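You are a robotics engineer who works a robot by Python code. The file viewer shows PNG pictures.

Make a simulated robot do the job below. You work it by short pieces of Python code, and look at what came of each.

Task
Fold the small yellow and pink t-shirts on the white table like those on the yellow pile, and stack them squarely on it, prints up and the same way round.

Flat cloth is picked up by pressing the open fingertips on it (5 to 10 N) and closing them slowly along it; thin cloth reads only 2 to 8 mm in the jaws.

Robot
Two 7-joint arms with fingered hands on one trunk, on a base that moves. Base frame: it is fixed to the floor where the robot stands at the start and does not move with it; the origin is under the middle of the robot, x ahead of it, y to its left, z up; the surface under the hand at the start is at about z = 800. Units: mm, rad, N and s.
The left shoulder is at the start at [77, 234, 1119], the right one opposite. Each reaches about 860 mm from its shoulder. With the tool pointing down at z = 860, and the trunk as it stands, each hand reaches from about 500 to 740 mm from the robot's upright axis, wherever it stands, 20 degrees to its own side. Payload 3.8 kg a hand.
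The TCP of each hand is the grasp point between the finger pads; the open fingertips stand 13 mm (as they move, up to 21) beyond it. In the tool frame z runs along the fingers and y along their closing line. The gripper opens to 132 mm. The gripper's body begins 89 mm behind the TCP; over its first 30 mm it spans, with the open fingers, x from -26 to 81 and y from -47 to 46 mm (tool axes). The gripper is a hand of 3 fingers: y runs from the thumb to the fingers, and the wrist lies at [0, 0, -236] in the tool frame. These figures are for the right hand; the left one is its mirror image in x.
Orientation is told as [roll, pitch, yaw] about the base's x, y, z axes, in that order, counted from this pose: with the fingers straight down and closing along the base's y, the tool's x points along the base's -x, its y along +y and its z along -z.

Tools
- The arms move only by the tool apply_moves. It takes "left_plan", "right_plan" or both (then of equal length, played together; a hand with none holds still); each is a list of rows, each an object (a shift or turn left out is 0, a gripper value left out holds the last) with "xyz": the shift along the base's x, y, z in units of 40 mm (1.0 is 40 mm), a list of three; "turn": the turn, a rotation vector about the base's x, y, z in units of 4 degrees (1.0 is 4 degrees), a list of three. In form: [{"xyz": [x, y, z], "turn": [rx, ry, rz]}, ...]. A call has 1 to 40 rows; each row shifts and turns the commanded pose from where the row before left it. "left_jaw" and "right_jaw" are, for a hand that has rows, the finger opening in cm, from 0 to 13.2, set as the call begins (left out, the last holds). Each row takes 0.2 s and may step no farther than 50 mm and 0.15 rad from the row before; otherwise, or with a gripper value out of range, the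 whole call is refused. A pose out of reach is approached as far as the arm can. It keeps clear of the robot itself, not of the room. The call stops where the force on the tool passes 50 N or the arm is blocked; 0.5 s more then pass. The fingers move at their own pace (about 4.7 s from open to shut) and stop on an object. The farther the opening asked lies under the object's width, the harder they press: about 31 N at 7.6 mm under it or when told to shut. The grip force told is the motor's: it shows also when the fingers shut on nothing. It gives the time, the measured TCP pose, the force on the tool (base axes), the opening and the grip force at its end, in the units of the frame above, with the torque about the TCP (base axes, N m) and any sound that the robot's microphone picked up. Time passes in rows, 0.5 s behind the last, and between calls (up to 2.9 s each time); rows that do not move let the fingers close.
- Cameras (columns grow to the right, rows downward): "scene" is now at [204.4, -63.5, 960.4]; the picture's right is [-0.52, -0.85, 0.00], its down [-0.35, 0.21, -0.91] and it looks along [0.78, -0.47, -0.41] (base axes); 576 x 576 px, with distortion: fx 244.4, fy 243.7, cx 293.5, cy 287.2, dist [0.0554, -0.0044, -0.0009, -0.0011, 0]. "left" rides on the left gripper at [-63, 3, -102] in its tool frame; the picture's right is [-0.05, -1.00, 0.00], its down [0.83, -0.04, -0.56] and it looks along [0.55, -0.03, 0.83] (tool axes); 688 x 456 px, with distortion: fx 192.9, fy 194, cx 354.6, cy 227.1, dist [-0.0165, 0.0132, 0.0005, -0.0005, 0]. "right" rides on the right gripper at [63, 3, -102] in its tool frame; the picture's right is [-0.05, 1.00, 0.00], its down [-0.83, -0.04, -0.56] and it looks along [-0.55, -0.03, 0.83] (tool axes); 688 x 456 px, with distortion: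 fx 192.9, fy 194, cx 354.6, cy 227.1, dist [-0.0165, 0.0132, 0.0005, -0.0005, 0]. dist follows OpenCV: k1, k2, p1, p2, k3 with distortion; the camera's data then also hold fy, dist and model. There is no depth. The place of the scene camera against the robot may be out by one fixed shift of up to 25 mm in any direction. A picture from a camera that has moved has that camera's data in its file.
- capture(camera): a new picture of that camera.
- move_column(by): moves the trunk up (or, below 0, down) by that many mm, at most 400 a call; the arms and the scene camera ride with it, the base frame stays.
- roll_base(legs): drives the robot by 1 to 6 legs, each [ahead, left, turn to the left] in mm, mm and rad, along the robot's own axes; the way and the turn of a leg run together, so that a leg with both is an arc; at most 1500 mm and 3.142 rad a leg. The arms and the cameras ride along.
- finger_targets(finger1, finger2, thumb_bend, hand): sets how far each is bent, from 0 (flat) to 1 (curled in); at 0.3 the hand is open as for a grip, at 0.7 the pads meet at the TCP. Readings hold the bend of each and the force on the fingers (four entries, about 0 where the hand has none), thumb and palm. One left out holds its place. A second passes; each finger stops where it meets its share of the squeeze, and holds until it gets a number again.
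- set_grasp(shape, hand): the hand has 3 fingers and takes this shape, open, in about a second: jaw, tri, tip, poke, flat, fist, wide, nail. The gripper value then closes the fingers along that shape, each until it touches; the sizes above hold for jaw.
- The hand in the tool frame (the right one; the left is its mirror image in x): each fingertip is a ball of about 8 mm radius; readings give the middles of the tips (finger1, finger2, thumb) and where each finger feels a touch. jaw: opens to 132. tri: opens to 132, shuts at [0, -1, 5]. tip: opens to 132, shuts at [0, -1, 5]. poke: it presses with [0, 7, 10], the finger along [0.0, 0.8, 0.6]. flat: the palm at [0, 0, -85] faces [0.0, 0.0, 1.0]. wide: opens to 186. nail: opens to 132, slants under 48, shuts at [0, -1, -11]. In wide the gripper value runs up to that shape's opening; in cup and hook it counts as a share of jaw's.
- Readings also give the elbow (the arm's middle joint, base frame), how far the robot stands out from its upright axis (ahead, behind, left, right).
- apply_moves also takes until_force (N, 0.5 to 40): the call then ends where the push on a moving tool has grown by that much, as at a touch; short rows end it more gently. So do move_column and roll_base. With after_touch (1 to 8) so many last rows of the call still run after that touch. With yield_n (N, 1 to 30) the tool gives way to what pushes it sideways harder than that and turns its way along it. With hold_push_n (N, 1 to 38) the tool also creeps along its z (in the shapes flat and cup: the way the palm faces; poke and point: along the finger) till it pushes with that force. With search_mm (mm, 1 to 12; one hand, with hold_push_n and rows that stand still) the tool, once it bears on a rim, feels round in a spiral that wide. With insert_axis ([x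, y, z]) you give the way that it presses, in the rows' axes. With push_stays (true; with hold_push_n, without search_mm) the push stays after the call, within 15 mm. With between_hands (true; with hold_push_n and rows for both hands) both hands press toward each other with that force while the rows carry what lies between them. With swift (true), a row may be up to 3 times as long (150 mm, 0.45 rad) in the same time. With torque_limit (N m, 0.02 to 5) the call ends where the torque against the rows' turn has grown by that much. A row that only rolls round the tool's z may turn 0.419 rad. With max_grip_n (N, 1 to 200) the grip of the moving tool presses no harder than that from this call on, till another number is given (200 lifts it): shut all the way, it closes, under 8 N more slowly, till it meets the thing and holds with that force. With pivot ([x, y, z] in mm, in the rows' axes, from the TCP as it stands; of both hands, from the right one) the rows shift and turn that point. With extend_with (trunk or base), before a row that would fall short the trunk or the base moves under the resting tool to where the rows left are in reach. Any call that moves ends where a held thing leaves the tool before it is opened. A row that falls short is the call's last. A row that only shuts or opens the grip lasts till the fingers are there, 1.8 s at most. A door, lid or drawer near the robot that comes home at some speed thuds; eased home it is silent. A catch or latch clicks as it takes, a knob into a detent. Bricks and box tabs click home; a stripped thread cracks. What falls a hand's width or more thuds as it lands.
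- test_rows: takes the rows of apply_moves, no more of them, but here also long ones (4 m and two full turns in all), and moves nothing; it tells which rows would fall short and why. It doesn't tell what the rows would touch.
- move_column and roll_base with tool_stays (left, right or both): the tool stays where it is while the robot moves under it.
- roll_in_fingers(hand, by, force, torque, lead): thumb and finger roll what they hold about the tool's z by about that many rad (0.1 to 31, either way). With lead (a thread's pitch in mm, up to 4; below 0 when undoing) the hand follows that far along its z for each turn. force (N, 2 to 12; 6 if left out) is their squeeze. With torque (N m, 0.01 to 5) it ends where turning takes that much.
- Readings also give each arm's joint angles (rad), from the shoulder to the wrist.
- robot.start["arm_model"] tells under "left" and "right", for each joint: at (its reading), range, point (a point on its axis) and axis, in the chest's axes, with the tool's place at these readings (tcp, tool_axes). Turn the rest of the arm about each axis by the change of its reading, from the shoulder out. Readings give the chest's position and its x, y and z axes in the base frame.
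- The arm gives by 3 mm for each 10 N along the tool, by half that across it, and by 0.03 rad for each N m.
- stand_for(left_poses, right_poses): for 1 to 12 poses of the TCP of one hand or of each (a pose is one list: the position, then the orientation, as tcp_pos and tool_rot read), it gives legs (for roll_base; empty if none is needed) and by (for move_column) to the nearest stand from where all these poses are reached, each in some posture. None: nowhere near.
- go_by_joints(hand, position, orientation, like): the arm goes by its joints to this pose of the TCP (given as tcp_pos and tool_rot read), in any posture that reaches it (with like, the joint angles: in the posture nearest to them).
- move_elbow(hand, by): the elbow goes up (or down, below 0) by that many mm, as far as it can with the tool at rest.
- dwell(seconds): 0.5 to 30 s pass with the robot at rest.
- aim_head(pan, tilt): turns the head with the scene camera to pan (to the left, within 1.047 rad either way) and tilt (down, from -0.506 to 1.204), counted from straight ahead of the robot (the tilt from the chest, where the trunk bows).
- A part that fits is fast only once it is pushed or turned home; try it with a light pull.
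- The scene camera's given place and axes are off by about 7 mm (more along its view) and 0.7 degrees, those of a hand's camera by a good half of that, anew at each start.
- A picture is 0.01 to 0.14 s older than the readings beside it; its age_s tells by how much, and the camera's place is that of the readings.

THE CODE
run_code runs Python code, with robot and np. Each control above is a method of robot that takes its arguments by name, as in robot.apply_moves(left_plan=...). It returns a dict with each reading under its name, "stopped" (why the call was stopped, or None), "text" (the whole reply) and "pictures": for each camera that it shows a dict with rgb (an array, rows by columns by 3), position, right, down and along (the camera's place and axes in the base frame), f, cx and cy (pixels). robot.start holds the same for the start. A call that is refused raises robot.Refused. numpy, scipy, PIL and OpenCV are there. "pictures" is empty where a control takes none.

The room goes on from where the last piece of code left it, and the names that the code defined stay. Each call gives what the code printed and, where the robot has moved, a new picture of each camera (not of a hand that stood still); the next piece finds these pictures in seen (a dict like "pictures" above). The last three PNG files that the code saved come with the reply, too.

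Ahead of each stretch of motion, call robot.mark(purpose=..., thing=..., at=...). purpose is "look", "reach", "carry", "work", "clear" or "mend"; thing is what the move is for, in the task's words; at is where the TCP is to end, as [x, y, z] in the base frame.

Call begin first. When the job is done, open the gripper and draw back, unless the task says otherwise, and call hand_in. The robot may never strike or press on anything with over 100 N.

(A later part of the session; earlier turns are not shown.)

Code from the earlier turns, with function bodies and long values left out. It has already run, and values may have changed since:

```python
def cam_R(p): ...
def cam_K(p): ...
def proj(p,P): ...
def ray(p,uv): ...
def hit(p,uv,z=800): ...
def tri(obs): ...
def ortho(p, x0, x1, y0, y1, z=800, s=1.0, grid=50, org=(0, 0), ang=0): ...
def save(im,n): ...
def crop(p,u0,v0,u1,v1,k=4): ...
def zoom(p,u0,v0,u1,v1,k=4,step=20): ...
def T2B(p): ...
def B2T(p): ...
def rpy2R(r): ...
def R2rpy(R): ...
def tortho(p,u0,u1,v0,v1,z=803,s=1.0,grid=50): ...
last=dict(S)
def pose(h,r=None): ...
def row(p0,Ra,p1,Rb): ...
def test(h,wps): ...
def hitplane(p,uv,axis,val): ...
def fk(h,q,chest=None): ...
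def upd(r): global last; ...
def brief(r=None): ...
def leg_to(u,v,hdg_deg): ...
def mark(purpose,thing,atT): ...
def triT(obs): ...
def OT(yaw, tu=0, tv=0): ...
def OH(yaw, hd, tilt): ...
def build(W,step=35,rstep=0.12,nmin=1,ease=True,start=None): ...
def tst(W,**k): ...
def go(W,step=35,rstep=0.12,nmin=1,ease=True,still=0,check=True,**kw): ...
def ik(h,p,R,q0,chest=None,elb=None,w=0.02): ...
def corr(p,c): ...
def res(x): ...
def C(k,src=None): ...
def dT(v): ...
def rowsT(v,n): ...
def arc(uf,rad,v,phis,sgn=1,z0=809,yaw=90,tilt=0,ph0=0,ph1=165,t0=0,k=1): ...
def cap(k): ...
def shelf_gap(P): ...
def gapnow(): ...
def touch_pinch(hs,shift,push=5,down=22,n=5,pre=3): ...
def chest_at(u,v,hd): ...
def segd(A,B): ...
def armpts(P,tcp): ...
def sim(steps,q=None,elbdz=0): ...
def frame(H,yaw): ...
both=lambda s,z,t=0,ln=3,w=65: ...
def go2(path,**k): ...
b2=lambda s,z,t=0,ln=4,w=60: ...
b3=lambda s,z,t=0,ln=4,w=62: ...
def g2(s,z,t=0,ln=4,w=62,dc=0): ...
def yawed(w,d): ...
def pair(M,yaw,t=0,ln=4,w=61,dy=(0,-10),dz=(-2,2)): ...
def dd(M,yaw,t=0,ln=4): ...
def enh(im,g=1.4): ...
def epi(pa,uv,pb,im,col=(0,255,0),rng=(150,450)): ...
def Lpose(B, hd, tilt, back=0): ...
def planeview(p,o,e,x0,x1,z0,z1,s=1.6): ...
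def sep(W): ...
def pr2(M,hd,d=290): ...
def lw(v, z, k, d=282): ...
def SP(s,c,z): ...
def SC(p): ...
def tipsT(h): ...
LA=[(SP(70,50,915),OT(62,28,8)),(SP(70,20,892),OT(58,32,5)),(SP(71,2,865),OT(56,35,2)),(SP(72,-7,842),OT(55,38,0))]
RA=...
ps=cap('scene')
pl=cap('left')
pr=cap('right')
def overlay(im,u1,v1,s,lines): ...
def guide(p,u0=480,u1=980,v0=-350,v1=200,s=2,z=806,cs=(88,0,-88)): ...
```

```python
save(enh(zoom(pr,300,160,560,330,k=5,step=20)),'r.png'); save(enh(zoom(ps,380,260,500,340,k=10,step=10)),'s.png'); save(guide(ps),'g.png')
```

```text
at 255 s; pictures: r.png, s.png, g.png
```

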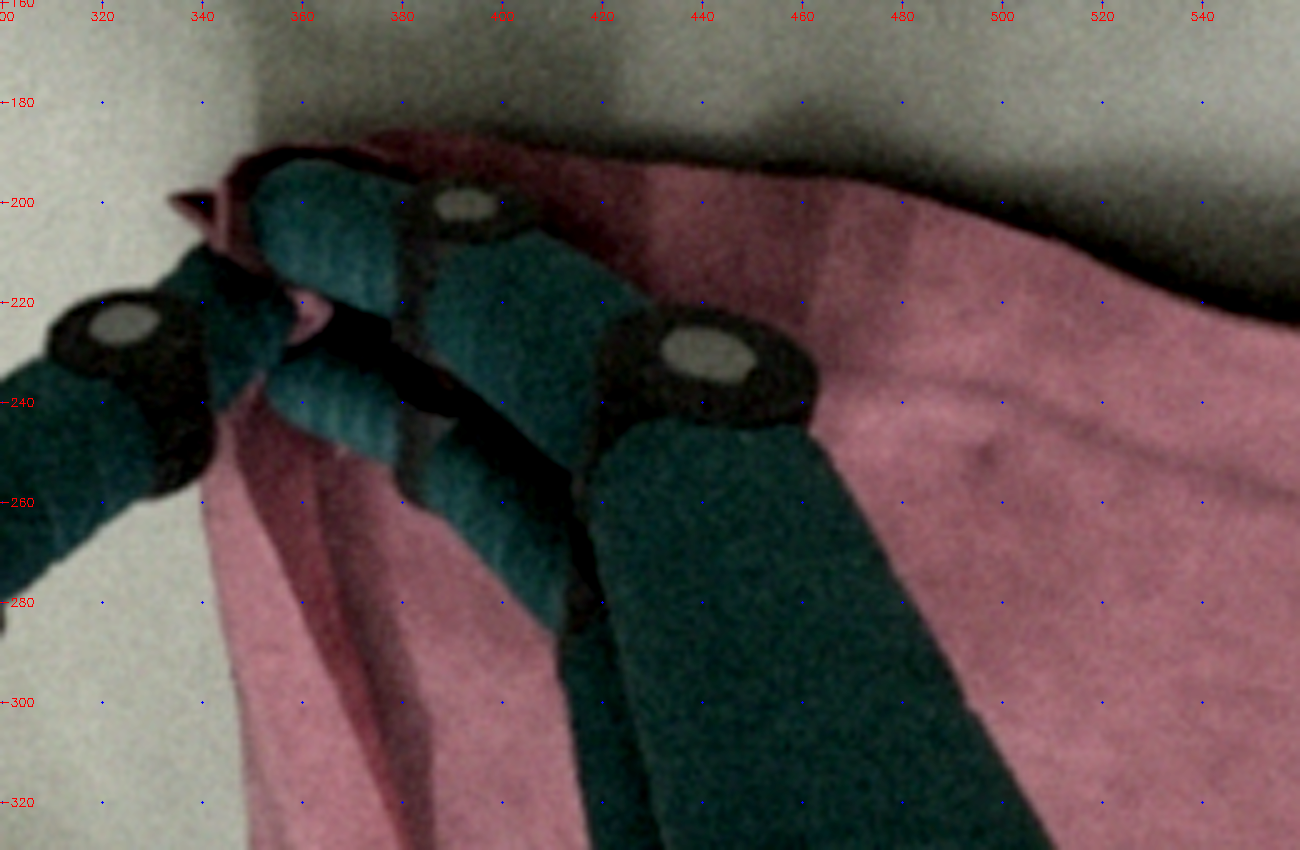

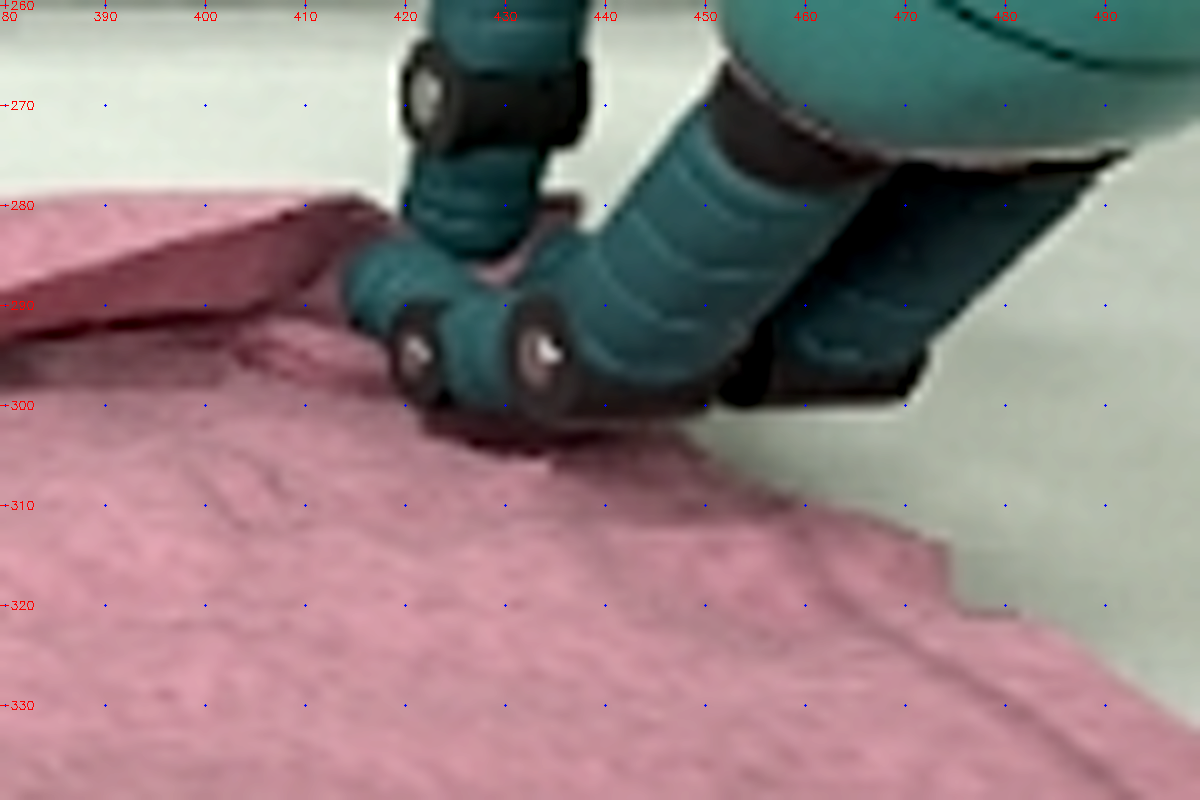

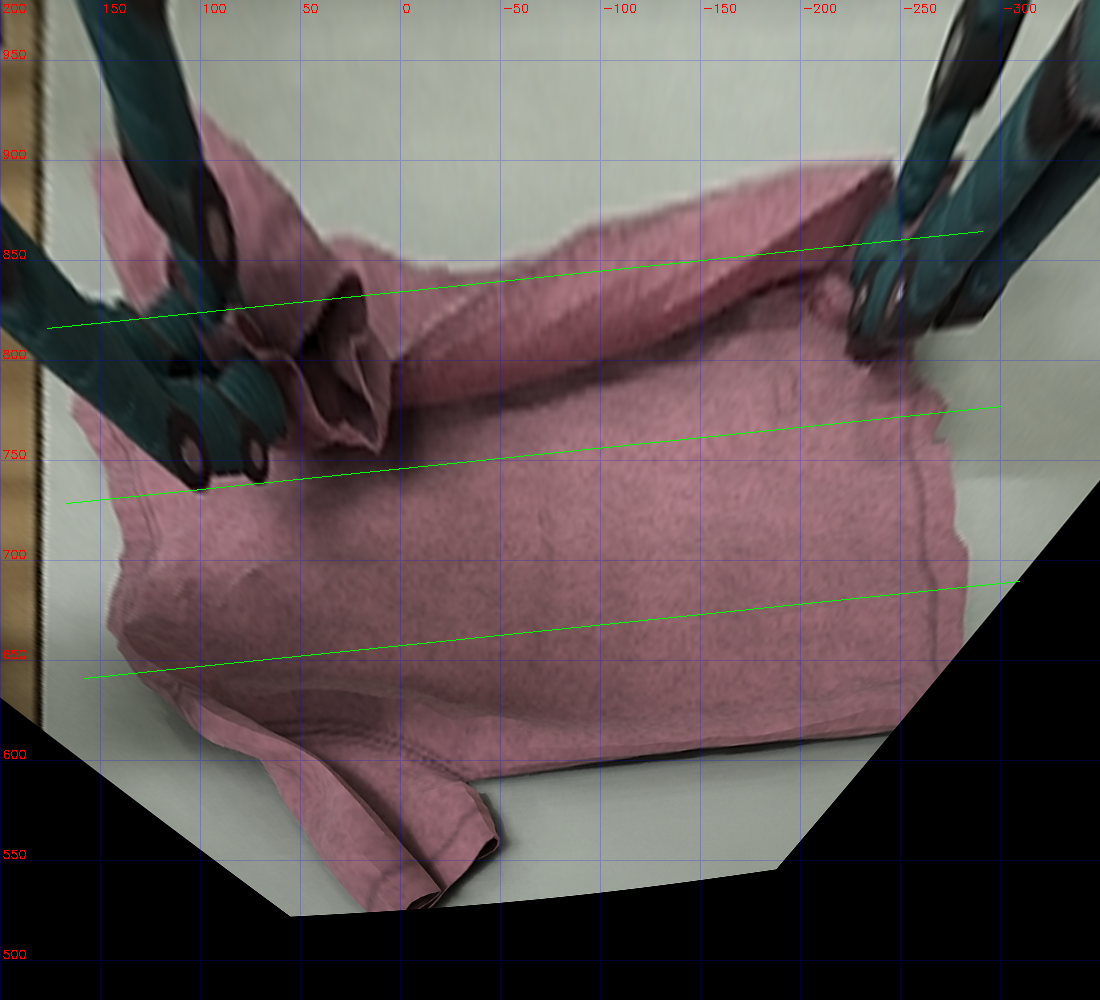

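```python
r=go({'left':[(SP(80,-22,839),OT(52,35,0)),(SP(85,-34,834),OT(50,32,0))]},step=15)
ps=cap('scene'); pl=cap('left')
save(guide(pl),'l.png'); save(zoom(ps,80,220,380,400,k=4,step=20),'s.png')
```

```text
t 255.8 stopped None
left T [705.9  59.7 834.4] rpyT [-25.7 -20.2  54.5] F [ 0.9 -2.  -0.6] gap 0.0 grip 30.8 elb [ 524.  349. 1082.] q [ 1.6  1.  -1.4  2.3 -2.4  1.4  0.9]
right T [ 838.1 -243.5  828.3] rpyT [-39.9   3.8  94.6] F [ 1.5 -0.2  1.1] gap 0.0 grip 30.7 elb [ 610. -525. 1075.] q [ 1.5  1.2 -1.3  2.1  0.6 -1.3 -1.7]
base T [ 242. -112.] hdgT 9.1
at 256 s; pictures: scene, left, l.png, s.png
```

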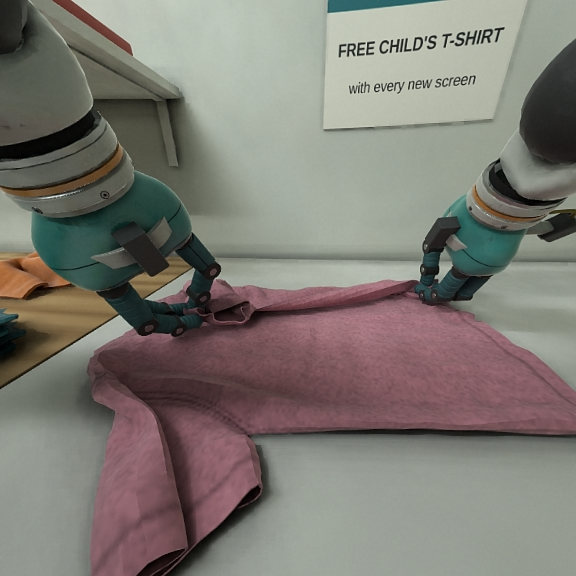

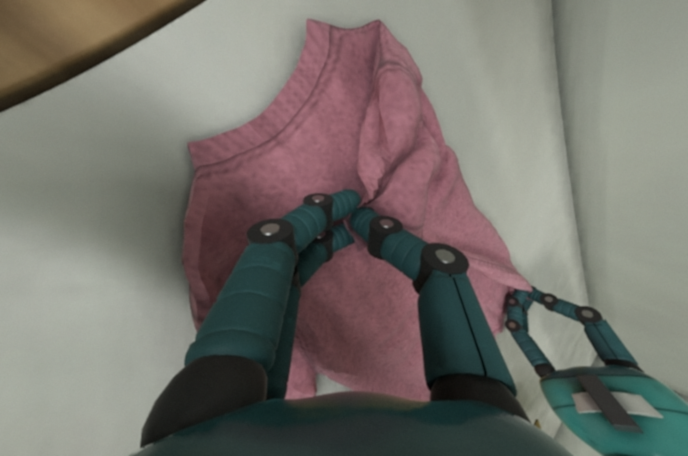

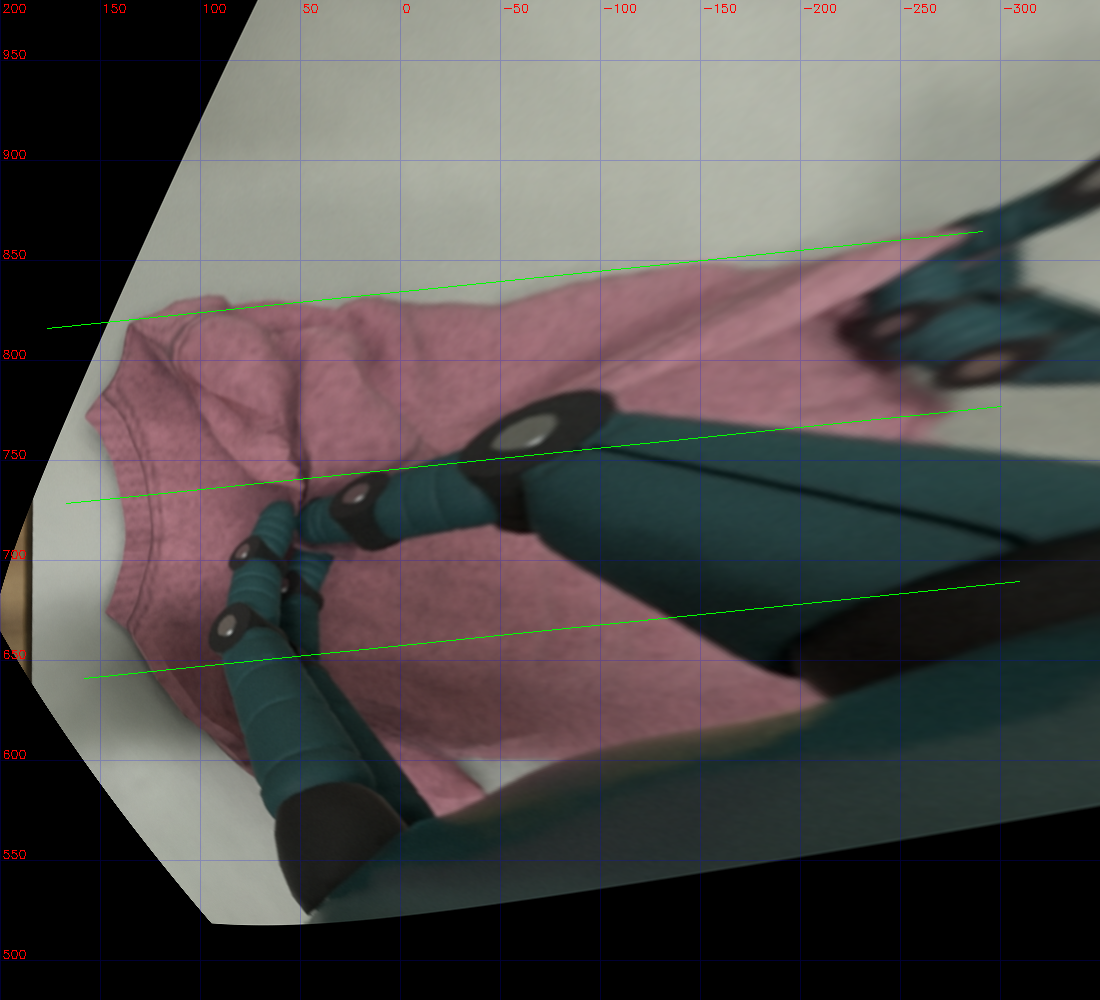

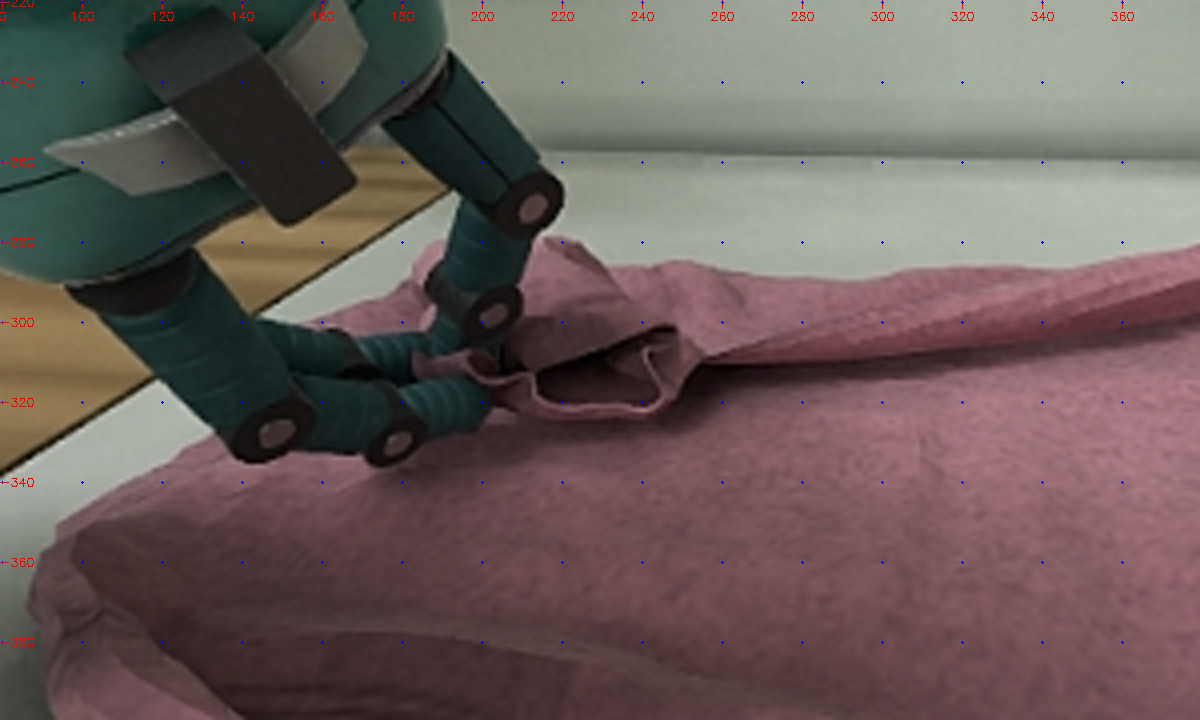

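```python
mark('clear','pink t-shirt',[640,30,930])
RL=OT(50,32,0); RR=OT(96,40,0)
pL=np.array(SP(85,-34,834)); pR=np.array(SP(-230,67,828))
print(RL[:,1],RL[:,2],RR[:,1])
pL1=pL-6*RL[:,1]; pR1=pR-9*RR[:,1]
r=go({'left':[(list(pL1),RL)],'right':[(list(pR1),RR)]},nmin=4,ease=False,still=1,left_jaw=2.8,right_jaw=2.8)
r=go({'left':[(list(pL1+[-18,8,8]),RL),(list(pL1+[-40,10,40]),OT(55,22,0)),([640,30,925],OT(70,5,0))],
      'right':[(list(pR1+[-22,0,6]),RR),(list(pR1+[-50,-3,30]),OT(96,30,0)),([715,-255,915],OT(96,5,0))]},step=25)
ps=cap('scene'); pl=cap('left'); pr=cap('right')
save(guide(pl),'l.png'); save(guide(pr),'r.png'); save(zoom(ps,80,220,500,400,k=3,step=20),'s.png')
```

```text
[-0.4  0.8 -0.4] [ 0.5 -0.2 -0.8] [-0.8  0.2 -0.6]
t 256.9 stopped None
left T [707.1  53.5 835.9] rpyT [-25.6 -20.2  54.6] F [ 0.1 -0.4 -0.6] gap 29.2 grip 0.2 elb [ 528.  344. 1081.] q [ 1.6  1.  -1.4  2.2 -2.3  1.4  0.9]
right T [ 845.  -245.6  833.8] rpyT [-39.9   3.9  94.5] F [ 1.9 -1.2  1.6] gap 28.9 grip 0.0 elb [ 610. -525. 1079.] q [ 1.5  1.2 -1.3  2.1  0.7 -1.3 -1.7]
base T [ 242. -112.] hdgT 9.1
t 259.0 stopped None
left T [640.7  30.2 925.5] rpyT [-4.8 -1.5 69.9] F [ 0.5 -0.  -0.3] gap 29.1 grip 0.1 elb [ 546.  321. 1140.] q [ 1.9  0.9 -1.2  2.1 -1.5  1.6  1.1]
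right T [ 714.6 -255.4  915. ] rpyT [-5.1  0.6 96.1] F [ 0.6  0.2 -0.3] gap 28.2 grip 0.1 elb [ 599. -538. 1147.] q [ 1.7  1.4 -1.1  2.1  1.6 -1.6 -1.9]
base T [ 242. -112.] hdgT 9.1
at 259 s; pictures: scene, right, left, l.png, r.png, s.png
```

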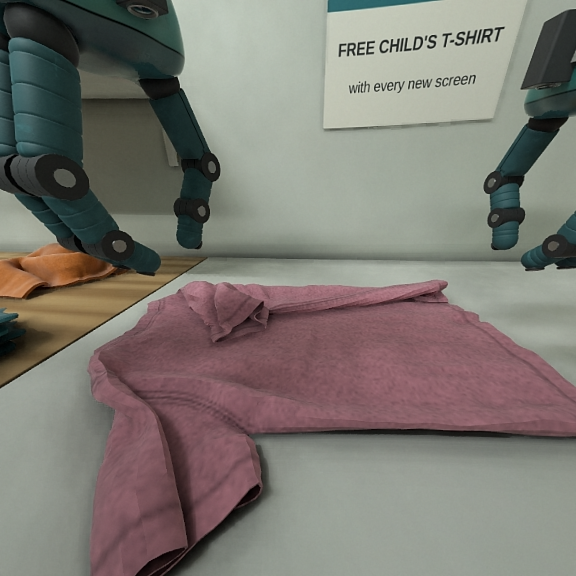

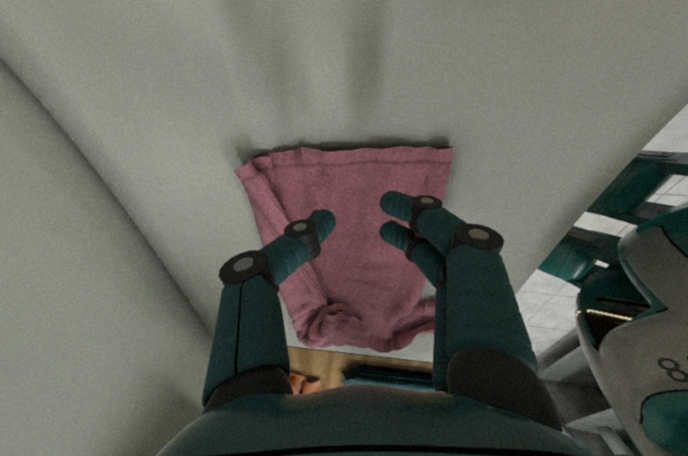

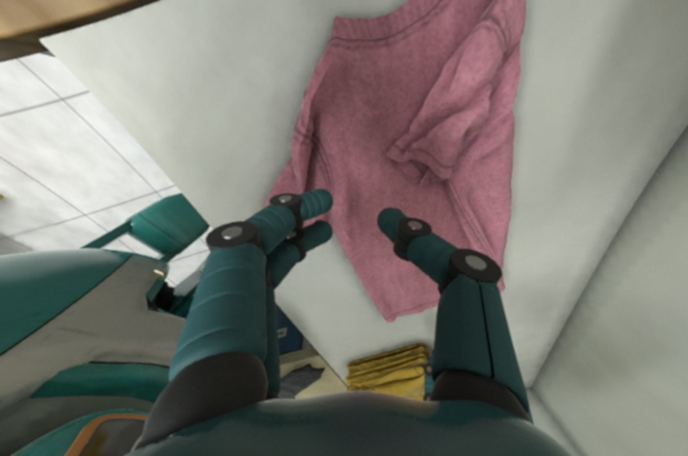

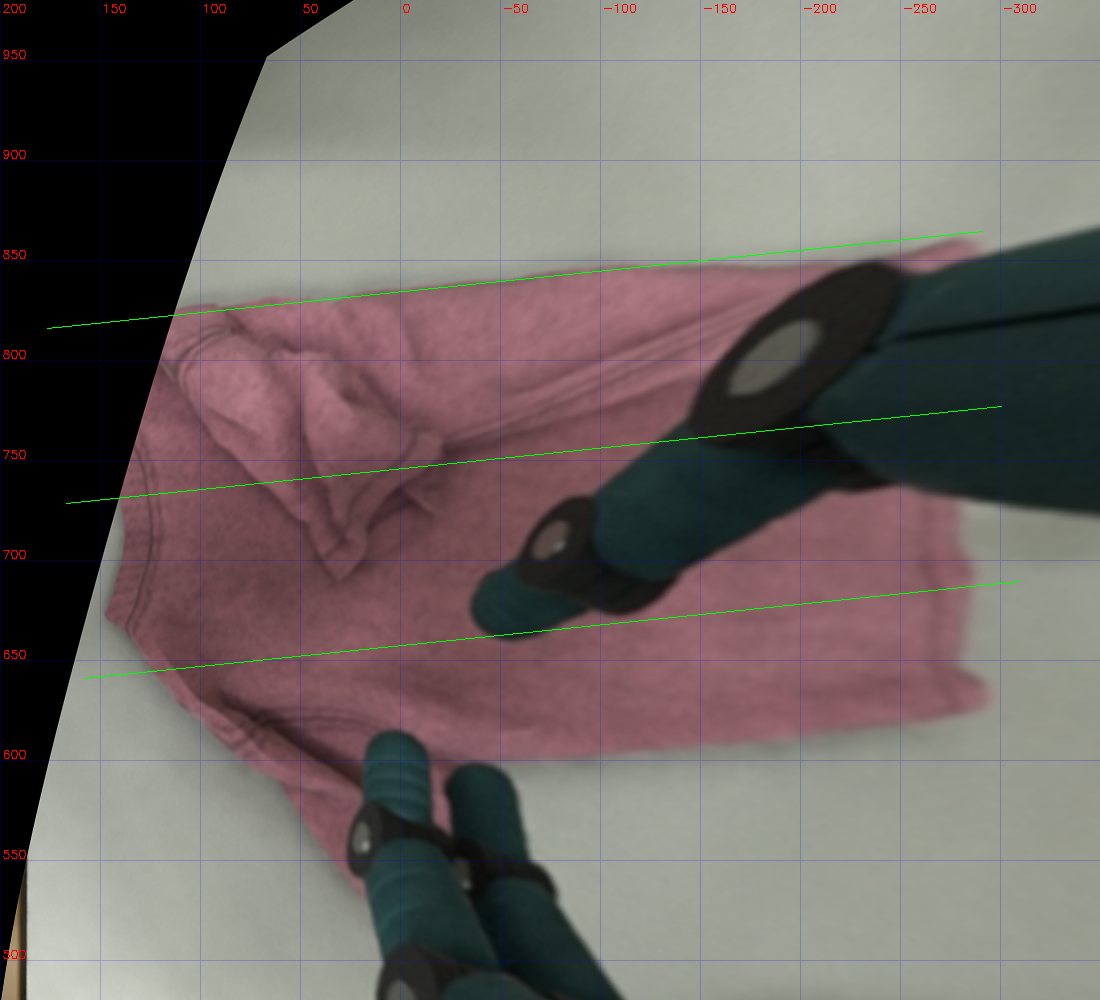

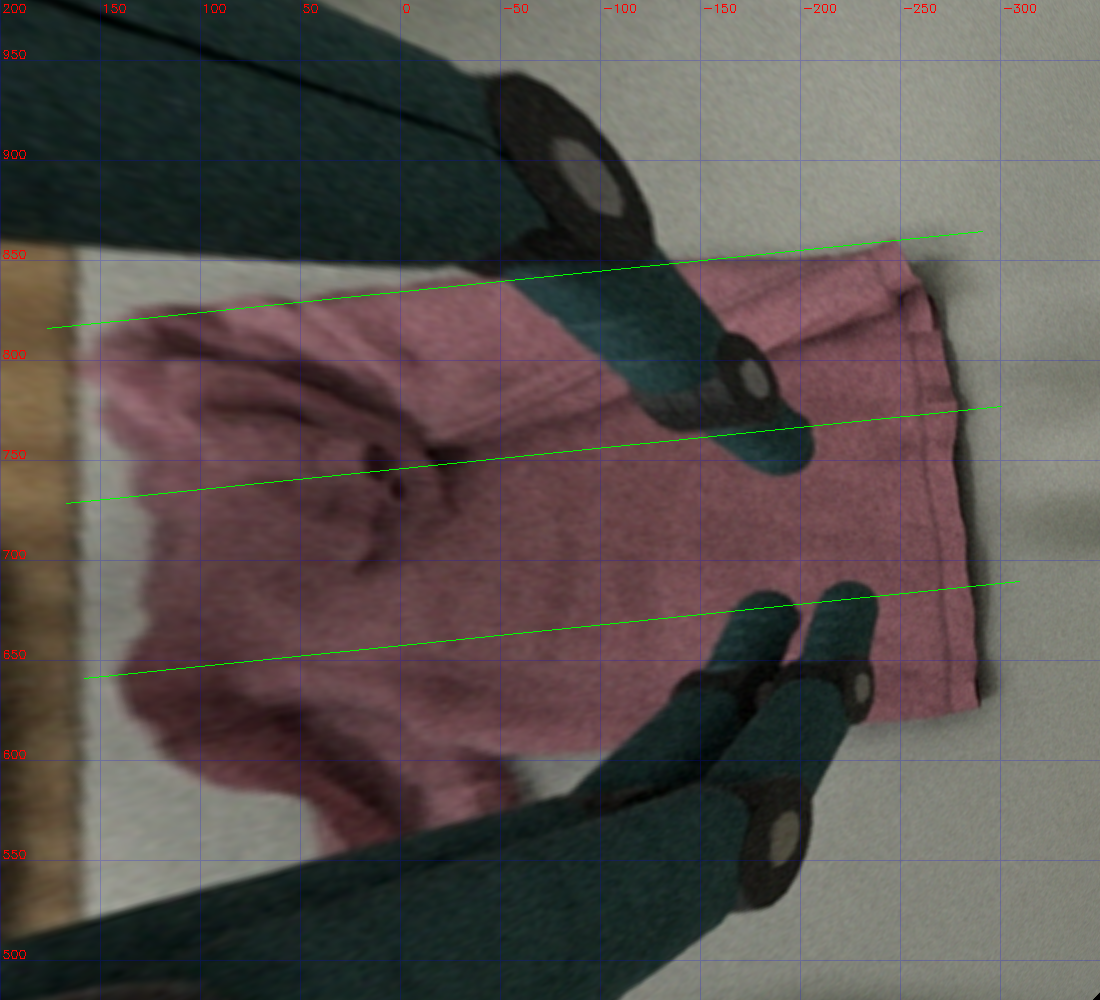

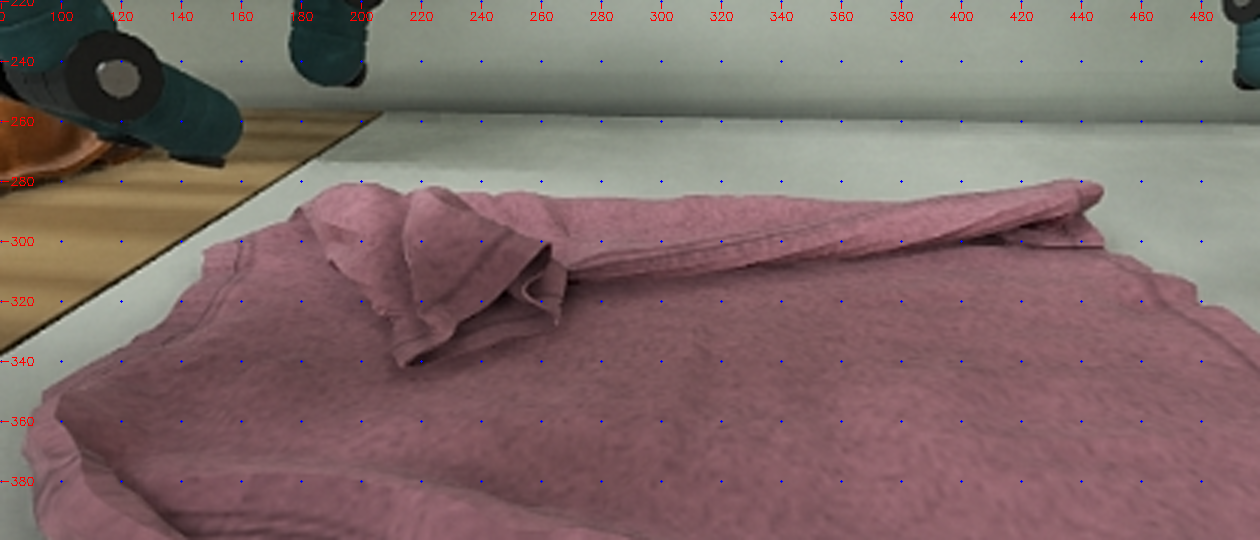

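```python
save(enh(zoom(pr,222,135,322,235,k=11,step=10)),'r.png'); save(enh(zoom(ps,380,268,490,330,k=11,step=10)),'s.png'); save(enh(zoom(pl,370,20,540,200,k=6,step=10)),'l.png')
PS3,PL3,PR3=ps,pl,pr
```

```text
at 259 s; pictures: r.png, s.png, l.png
```

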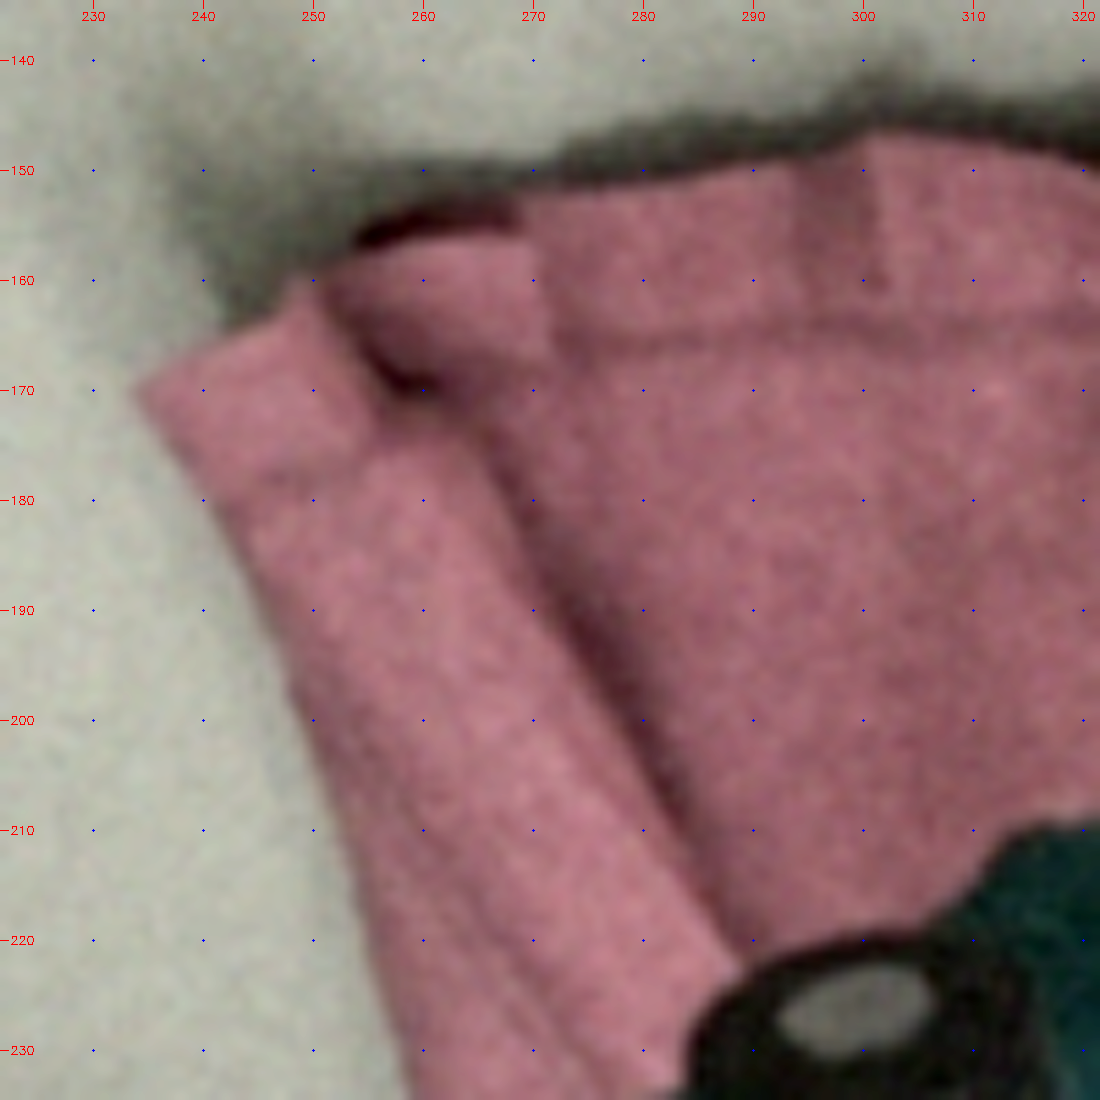

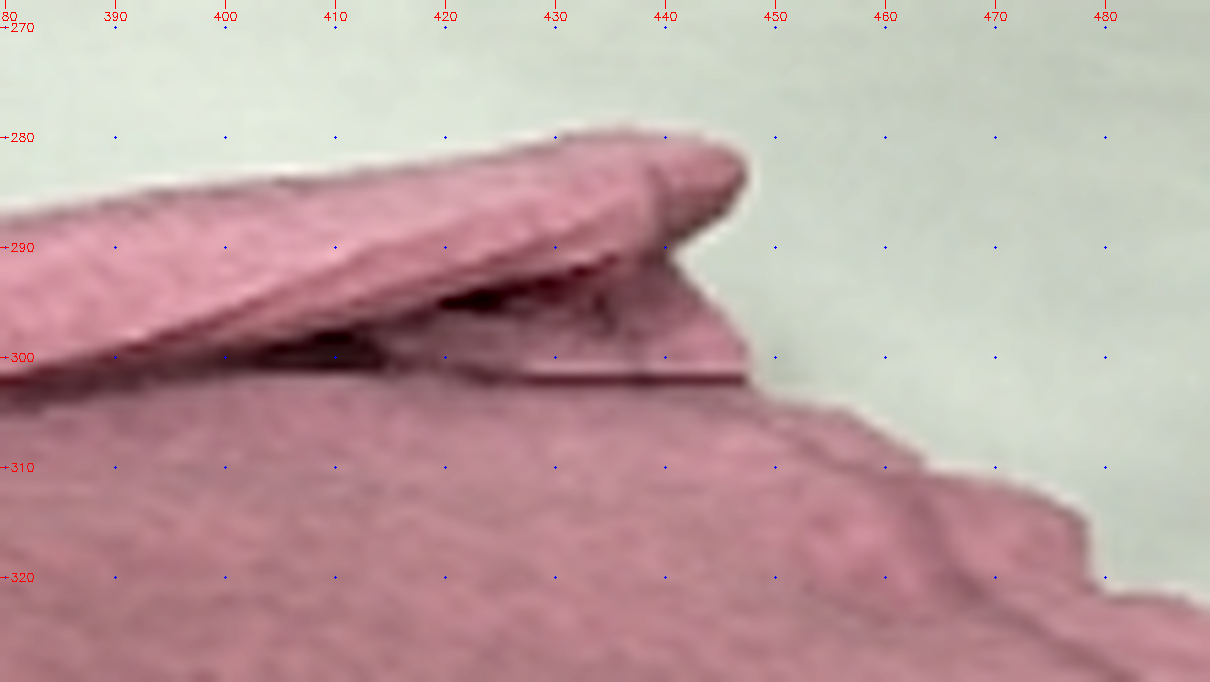

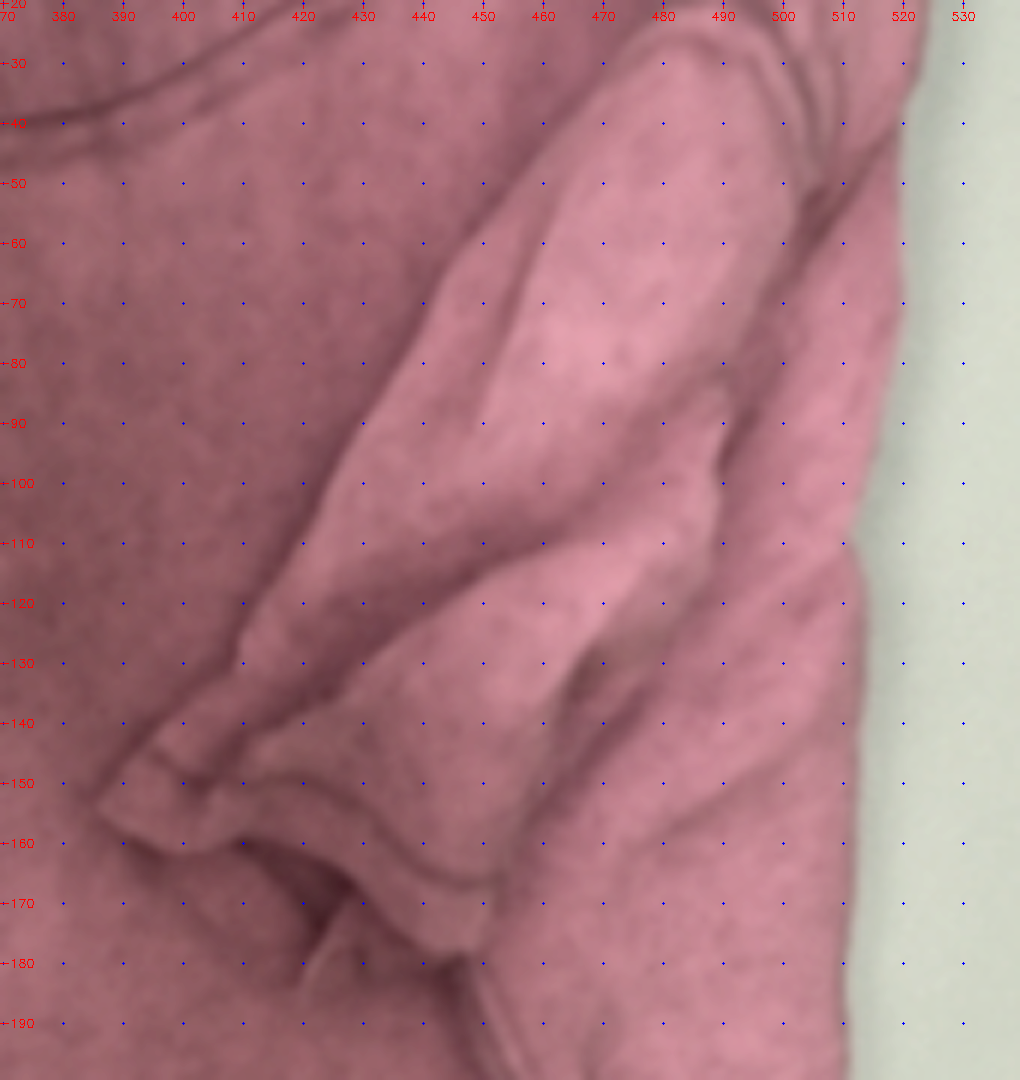

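```python
b=(242,-112,9.1)
LA=[([554,-6.5,850],OT(44,-1,1)),([554,-6.5,815],OT(44,-1,1)),([530,20,850],OT(55,-3,0)),(SP(80,-190,885),OT(75,-5,0)),(SP(80,-140,920),OT(95,-10,3)),(SP(80,-85,930),OT(110,-15,6)),(SP(82,-30,912),OT(120,-20,8)),(SP(84,10,880),OT(128,-25,8)),(SP(85,32,845),OT(132,-28,8))]
RA=[([644,-267,840],OT(96,0,0)),([644,-267,816],OT(96,0,0)),(SP(-235,-111,824),OT(96,-3,0)),(SP(-235,-108,836),OT(96,-8,0)),(SP(-235,-98,852),OT(96,-16,0)),(SP(-235,-82,860),OT(96,-24,0)),(SP(-235,-66,856),OT(96,-32,0)),(SP(-235,-60,843),OT(96,-37,0)),(SP(-235,-59,832),OT(96,-38,0))]
sim([(b,l,r_) for l,r_ in zip(LA,RA)])
print(tst({'left':LA,'right':RA}))
```

```text
(242, -112, 9.1)
   left [554.  -6. 850.] e=0,0.00 q=[ 1.8  0.8 -1.3  2.3 -1.6  1.5  0.9] elb=[ 564.  288. 1102.] shelf=198
   right [ 644 -267  840] e=0,0.00 q=[ 1.4  1.4 -1.1  2.3  1.5 -1.5 -1.8] elb=[ 586. -560. 1098.]  arms=271
(242, -112, 9.1)
   left [554.  -6. 815.] e=0,0.00 q=[ 1.8  0.8 -1.4  2.3 -1.7  1.5  0.9] elb=[ 564.  286. 1085.] shelf=199
   right [ 644 -267  816] e=0,0.00 q=[ 1.4  1.3 -1.1  2.3  1.4 -1.5 -1.8] elb=[ 586. -559. 1085.]  arms=270
(242, -112, 9.1)
   left [530  20 850] e=0,0.00 q=[ 1.8  0.9 -1.3  2.4 -1.6  1.5  1.1] elb=[ 545.  319. 1102.] shelf=217
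   right [ 662. -267.  824.] e=0,0.00 q=[ 1.4  1.3 -1.1  2.2  1.5 -1.5 -1.9] elb=[ 591. -553. 1089.]  arms=317
(242, -112, 9.1)
   left [551.  38. 885.] e=0,0.00 q=[ 1.8  1.  -1.2  2.3 -1.5  1.6  1.3] elb=[ 533.  335. 1120.] shelf=209
   right [ 665. -267.  836.] e=0,0.00 q=[ 1.5  1.3 -1.1  2.1  1.6 -1.5 -1.9] elb=[ 597. -547. 1094.]  arms=330
(242, -112, 9.1)
   left [601.  43. 920.] e=0,0.00 q=[ 1.9  0.9 -1.2  2.  -1.3  1.7  1.4] elb=[ 548.  314. 1136.] shelf=166
   right [ 675. -266.  852.] e=0,0.00 q=[ 1.5  1.3 -1.1  2.   1.8 -1.6 -2. ] elb=[ 608. -534. 1099.]  arms=319
(242, -112, 9.1)
   left [655.  49. 930.] e=0,0.00 q=[ 1.9  0.8 -1.2  1.7 -1.3  1.8  1.5] elb=[ 567.  283. 1138.] shelf=126
   right [ 691. -264.  860.] e=0,0.00 q=[ 1.6  1.2 -1.1  1.8  1.9 -1.7 -2.1] elb=[ 623. -514. 1097.]  arms=307
(242, -112, 9.1)
   left [710.  56. 912.] e=0,0.00 q=[ 1.9  0.7 -1.3  1.4 -1.4  1.9  1.5] elb=[ 585.  242. 1125.] shelf=97
   right [ 707. -263.  856.] e=0,0.00 q=[ 1.6  1.1 -1.2  1.5  2.  -1.8 -2.3] elb=[ 638. -488. 1088.]  arms=299
(242, -112, 9.1)
   left [749.  63. 880.] e=0,0.00 q=[ 1.9  0.5 -1.3  1.  -1.4  1.9  1.4] elb=[ 598.  194. 1105.] shelf=92
   right [ 713. -262.  843.] e=0,0.00 q=[ 1.6  1.  -1.2  1.4  2.  -1.8 -2.3] elb=[ 645. -471. 1075.]  arms=299
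(242, -112, 9.1)
   left [771.  66. 845.] e=0,0.00 q=[ 1.9  0.3 -1.4  0.6 -1.5  2.   1.2] elb=[ 603.  138. 1085.] shelf=116
   right [ 714. -262.  832.] e=0,0.00 q=[ 1.6  1.  -1.2  1.4  2.  -1.8 -2.4] elb=[ 647. -466. 1068.]  arms=299
23 rows; ['every row is in reach']
{'stopped': None, 'text': 'every row is in reach\nleft fingertips at the last pose, as now bent (base frame): [[724.0, -193.0, 851.0], [731.0, -214.0, 841.0], [767.0, -184.0, 835.0]]\nright fingertips at the last pose, as now bent (base frame): [[563.0, -492.0, 840.0], [568.0, -468.0, 842.0], [602.0, -488.0, 814.0]]', 'every row is in reach': '', 'left fingertips at the last pose, as now bent (base frame)': [[724.0, -193.0, 851.0], [731.0, -214.0, 841.0], [767.0, -184.0, 835.0]], 'right fingertips at the last pose, as now bent (base frame)': [[563.0, -492.0, 840.0], [568.0, -468.0, 842.0], [602.0, -488.0, 814.0]], 'pictures': {}}
at 259 s; pictures: scene
```

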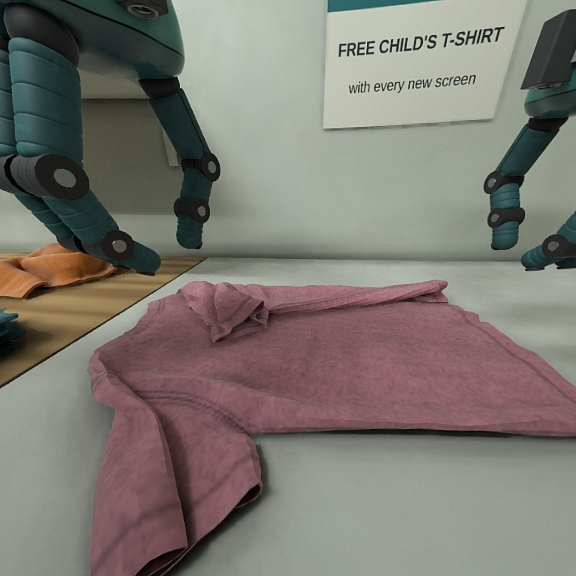

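```python
mark('reach','pink t-shirt near sleeve and near hem corner',[554,-6,815])
r=go({'left':[([570,0,880],OT(48,-1,1)),([554,-6.5,846],OT(44,-1,1))],'right':[([655,-266,865],OT(96,0,0)),([644,-267,834],OT(96,0,0))]},step=30,left_jaw=2.6,right_jaw=2.4)
ps=cap('scene'); pl=cap('left'); pr=cap('right')
def tipsW(h):
    R=None
    p,Rm=pose(h)
    return [B2T(p+Rm@np.array(t)) for t in last[h+'_fingertips']]
def marks(im,u1,v1,s,pts):
    import cv2
    im=np.ascontiguousarray(np.array(im))
    for p in pts: cv2.circle(im,(int((v1-p[1])*s),int((u1-p[0])*s)),int(8*s),(0,255,0),1)
    return im
print(tipsW('left'),tipsW('right'))
save(marks(tortho(pl,480,640,-80,100,s=5,z=814,grid=20),640,100,5,tipsW('left')),'l.png'); save(marks(tortho(pr,580,720,-330,-190,s=5,z=804,grid=20),720,-190,5,tipsW('right')),'r.png'); save(marks(tortho(ps,500,640,-80,100,s=5,z=814,grid=20),640,100,5,tipsW('left')),'s.png')
```

```text
t 260.5 stopped None
left T [553.4  -6.9 845.6] rpyT [ 1.4 -0.1 44.1] F [ 0.8 -0.   0. ] gap 25.8 grip 0.0 elb [ 566.  287. 1092.] q [ 1.8  0.8 -1.3  2.3 -1.6  1.6  0.9]
right T [ 644.4 -266.6  833.4] rpyT [ 0.1 -0.2 96.2] F [-0.1  0.3 -0.3] gap 23.4 grip 0.1 elb [ 584. -557. 1115.] q [ 1.5  1.4 -1.2  2.3  1.5 -1.4 -1.8]
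base T [ 242. -112.] hdgT 9.1
[array([547.4,  16.7, 841. ]), array([530. ,  -0.3, 839.8]), array([568.2, -22.7, 841.8])] [array([ 625.1, -280.3,  828.7]), array([ 623.3, -256.6,  828.6]), array([ 665.2, -264.8,  829.7])]
at 261 s; pictures: scene, right, left, l.png, r.png, s.png
```

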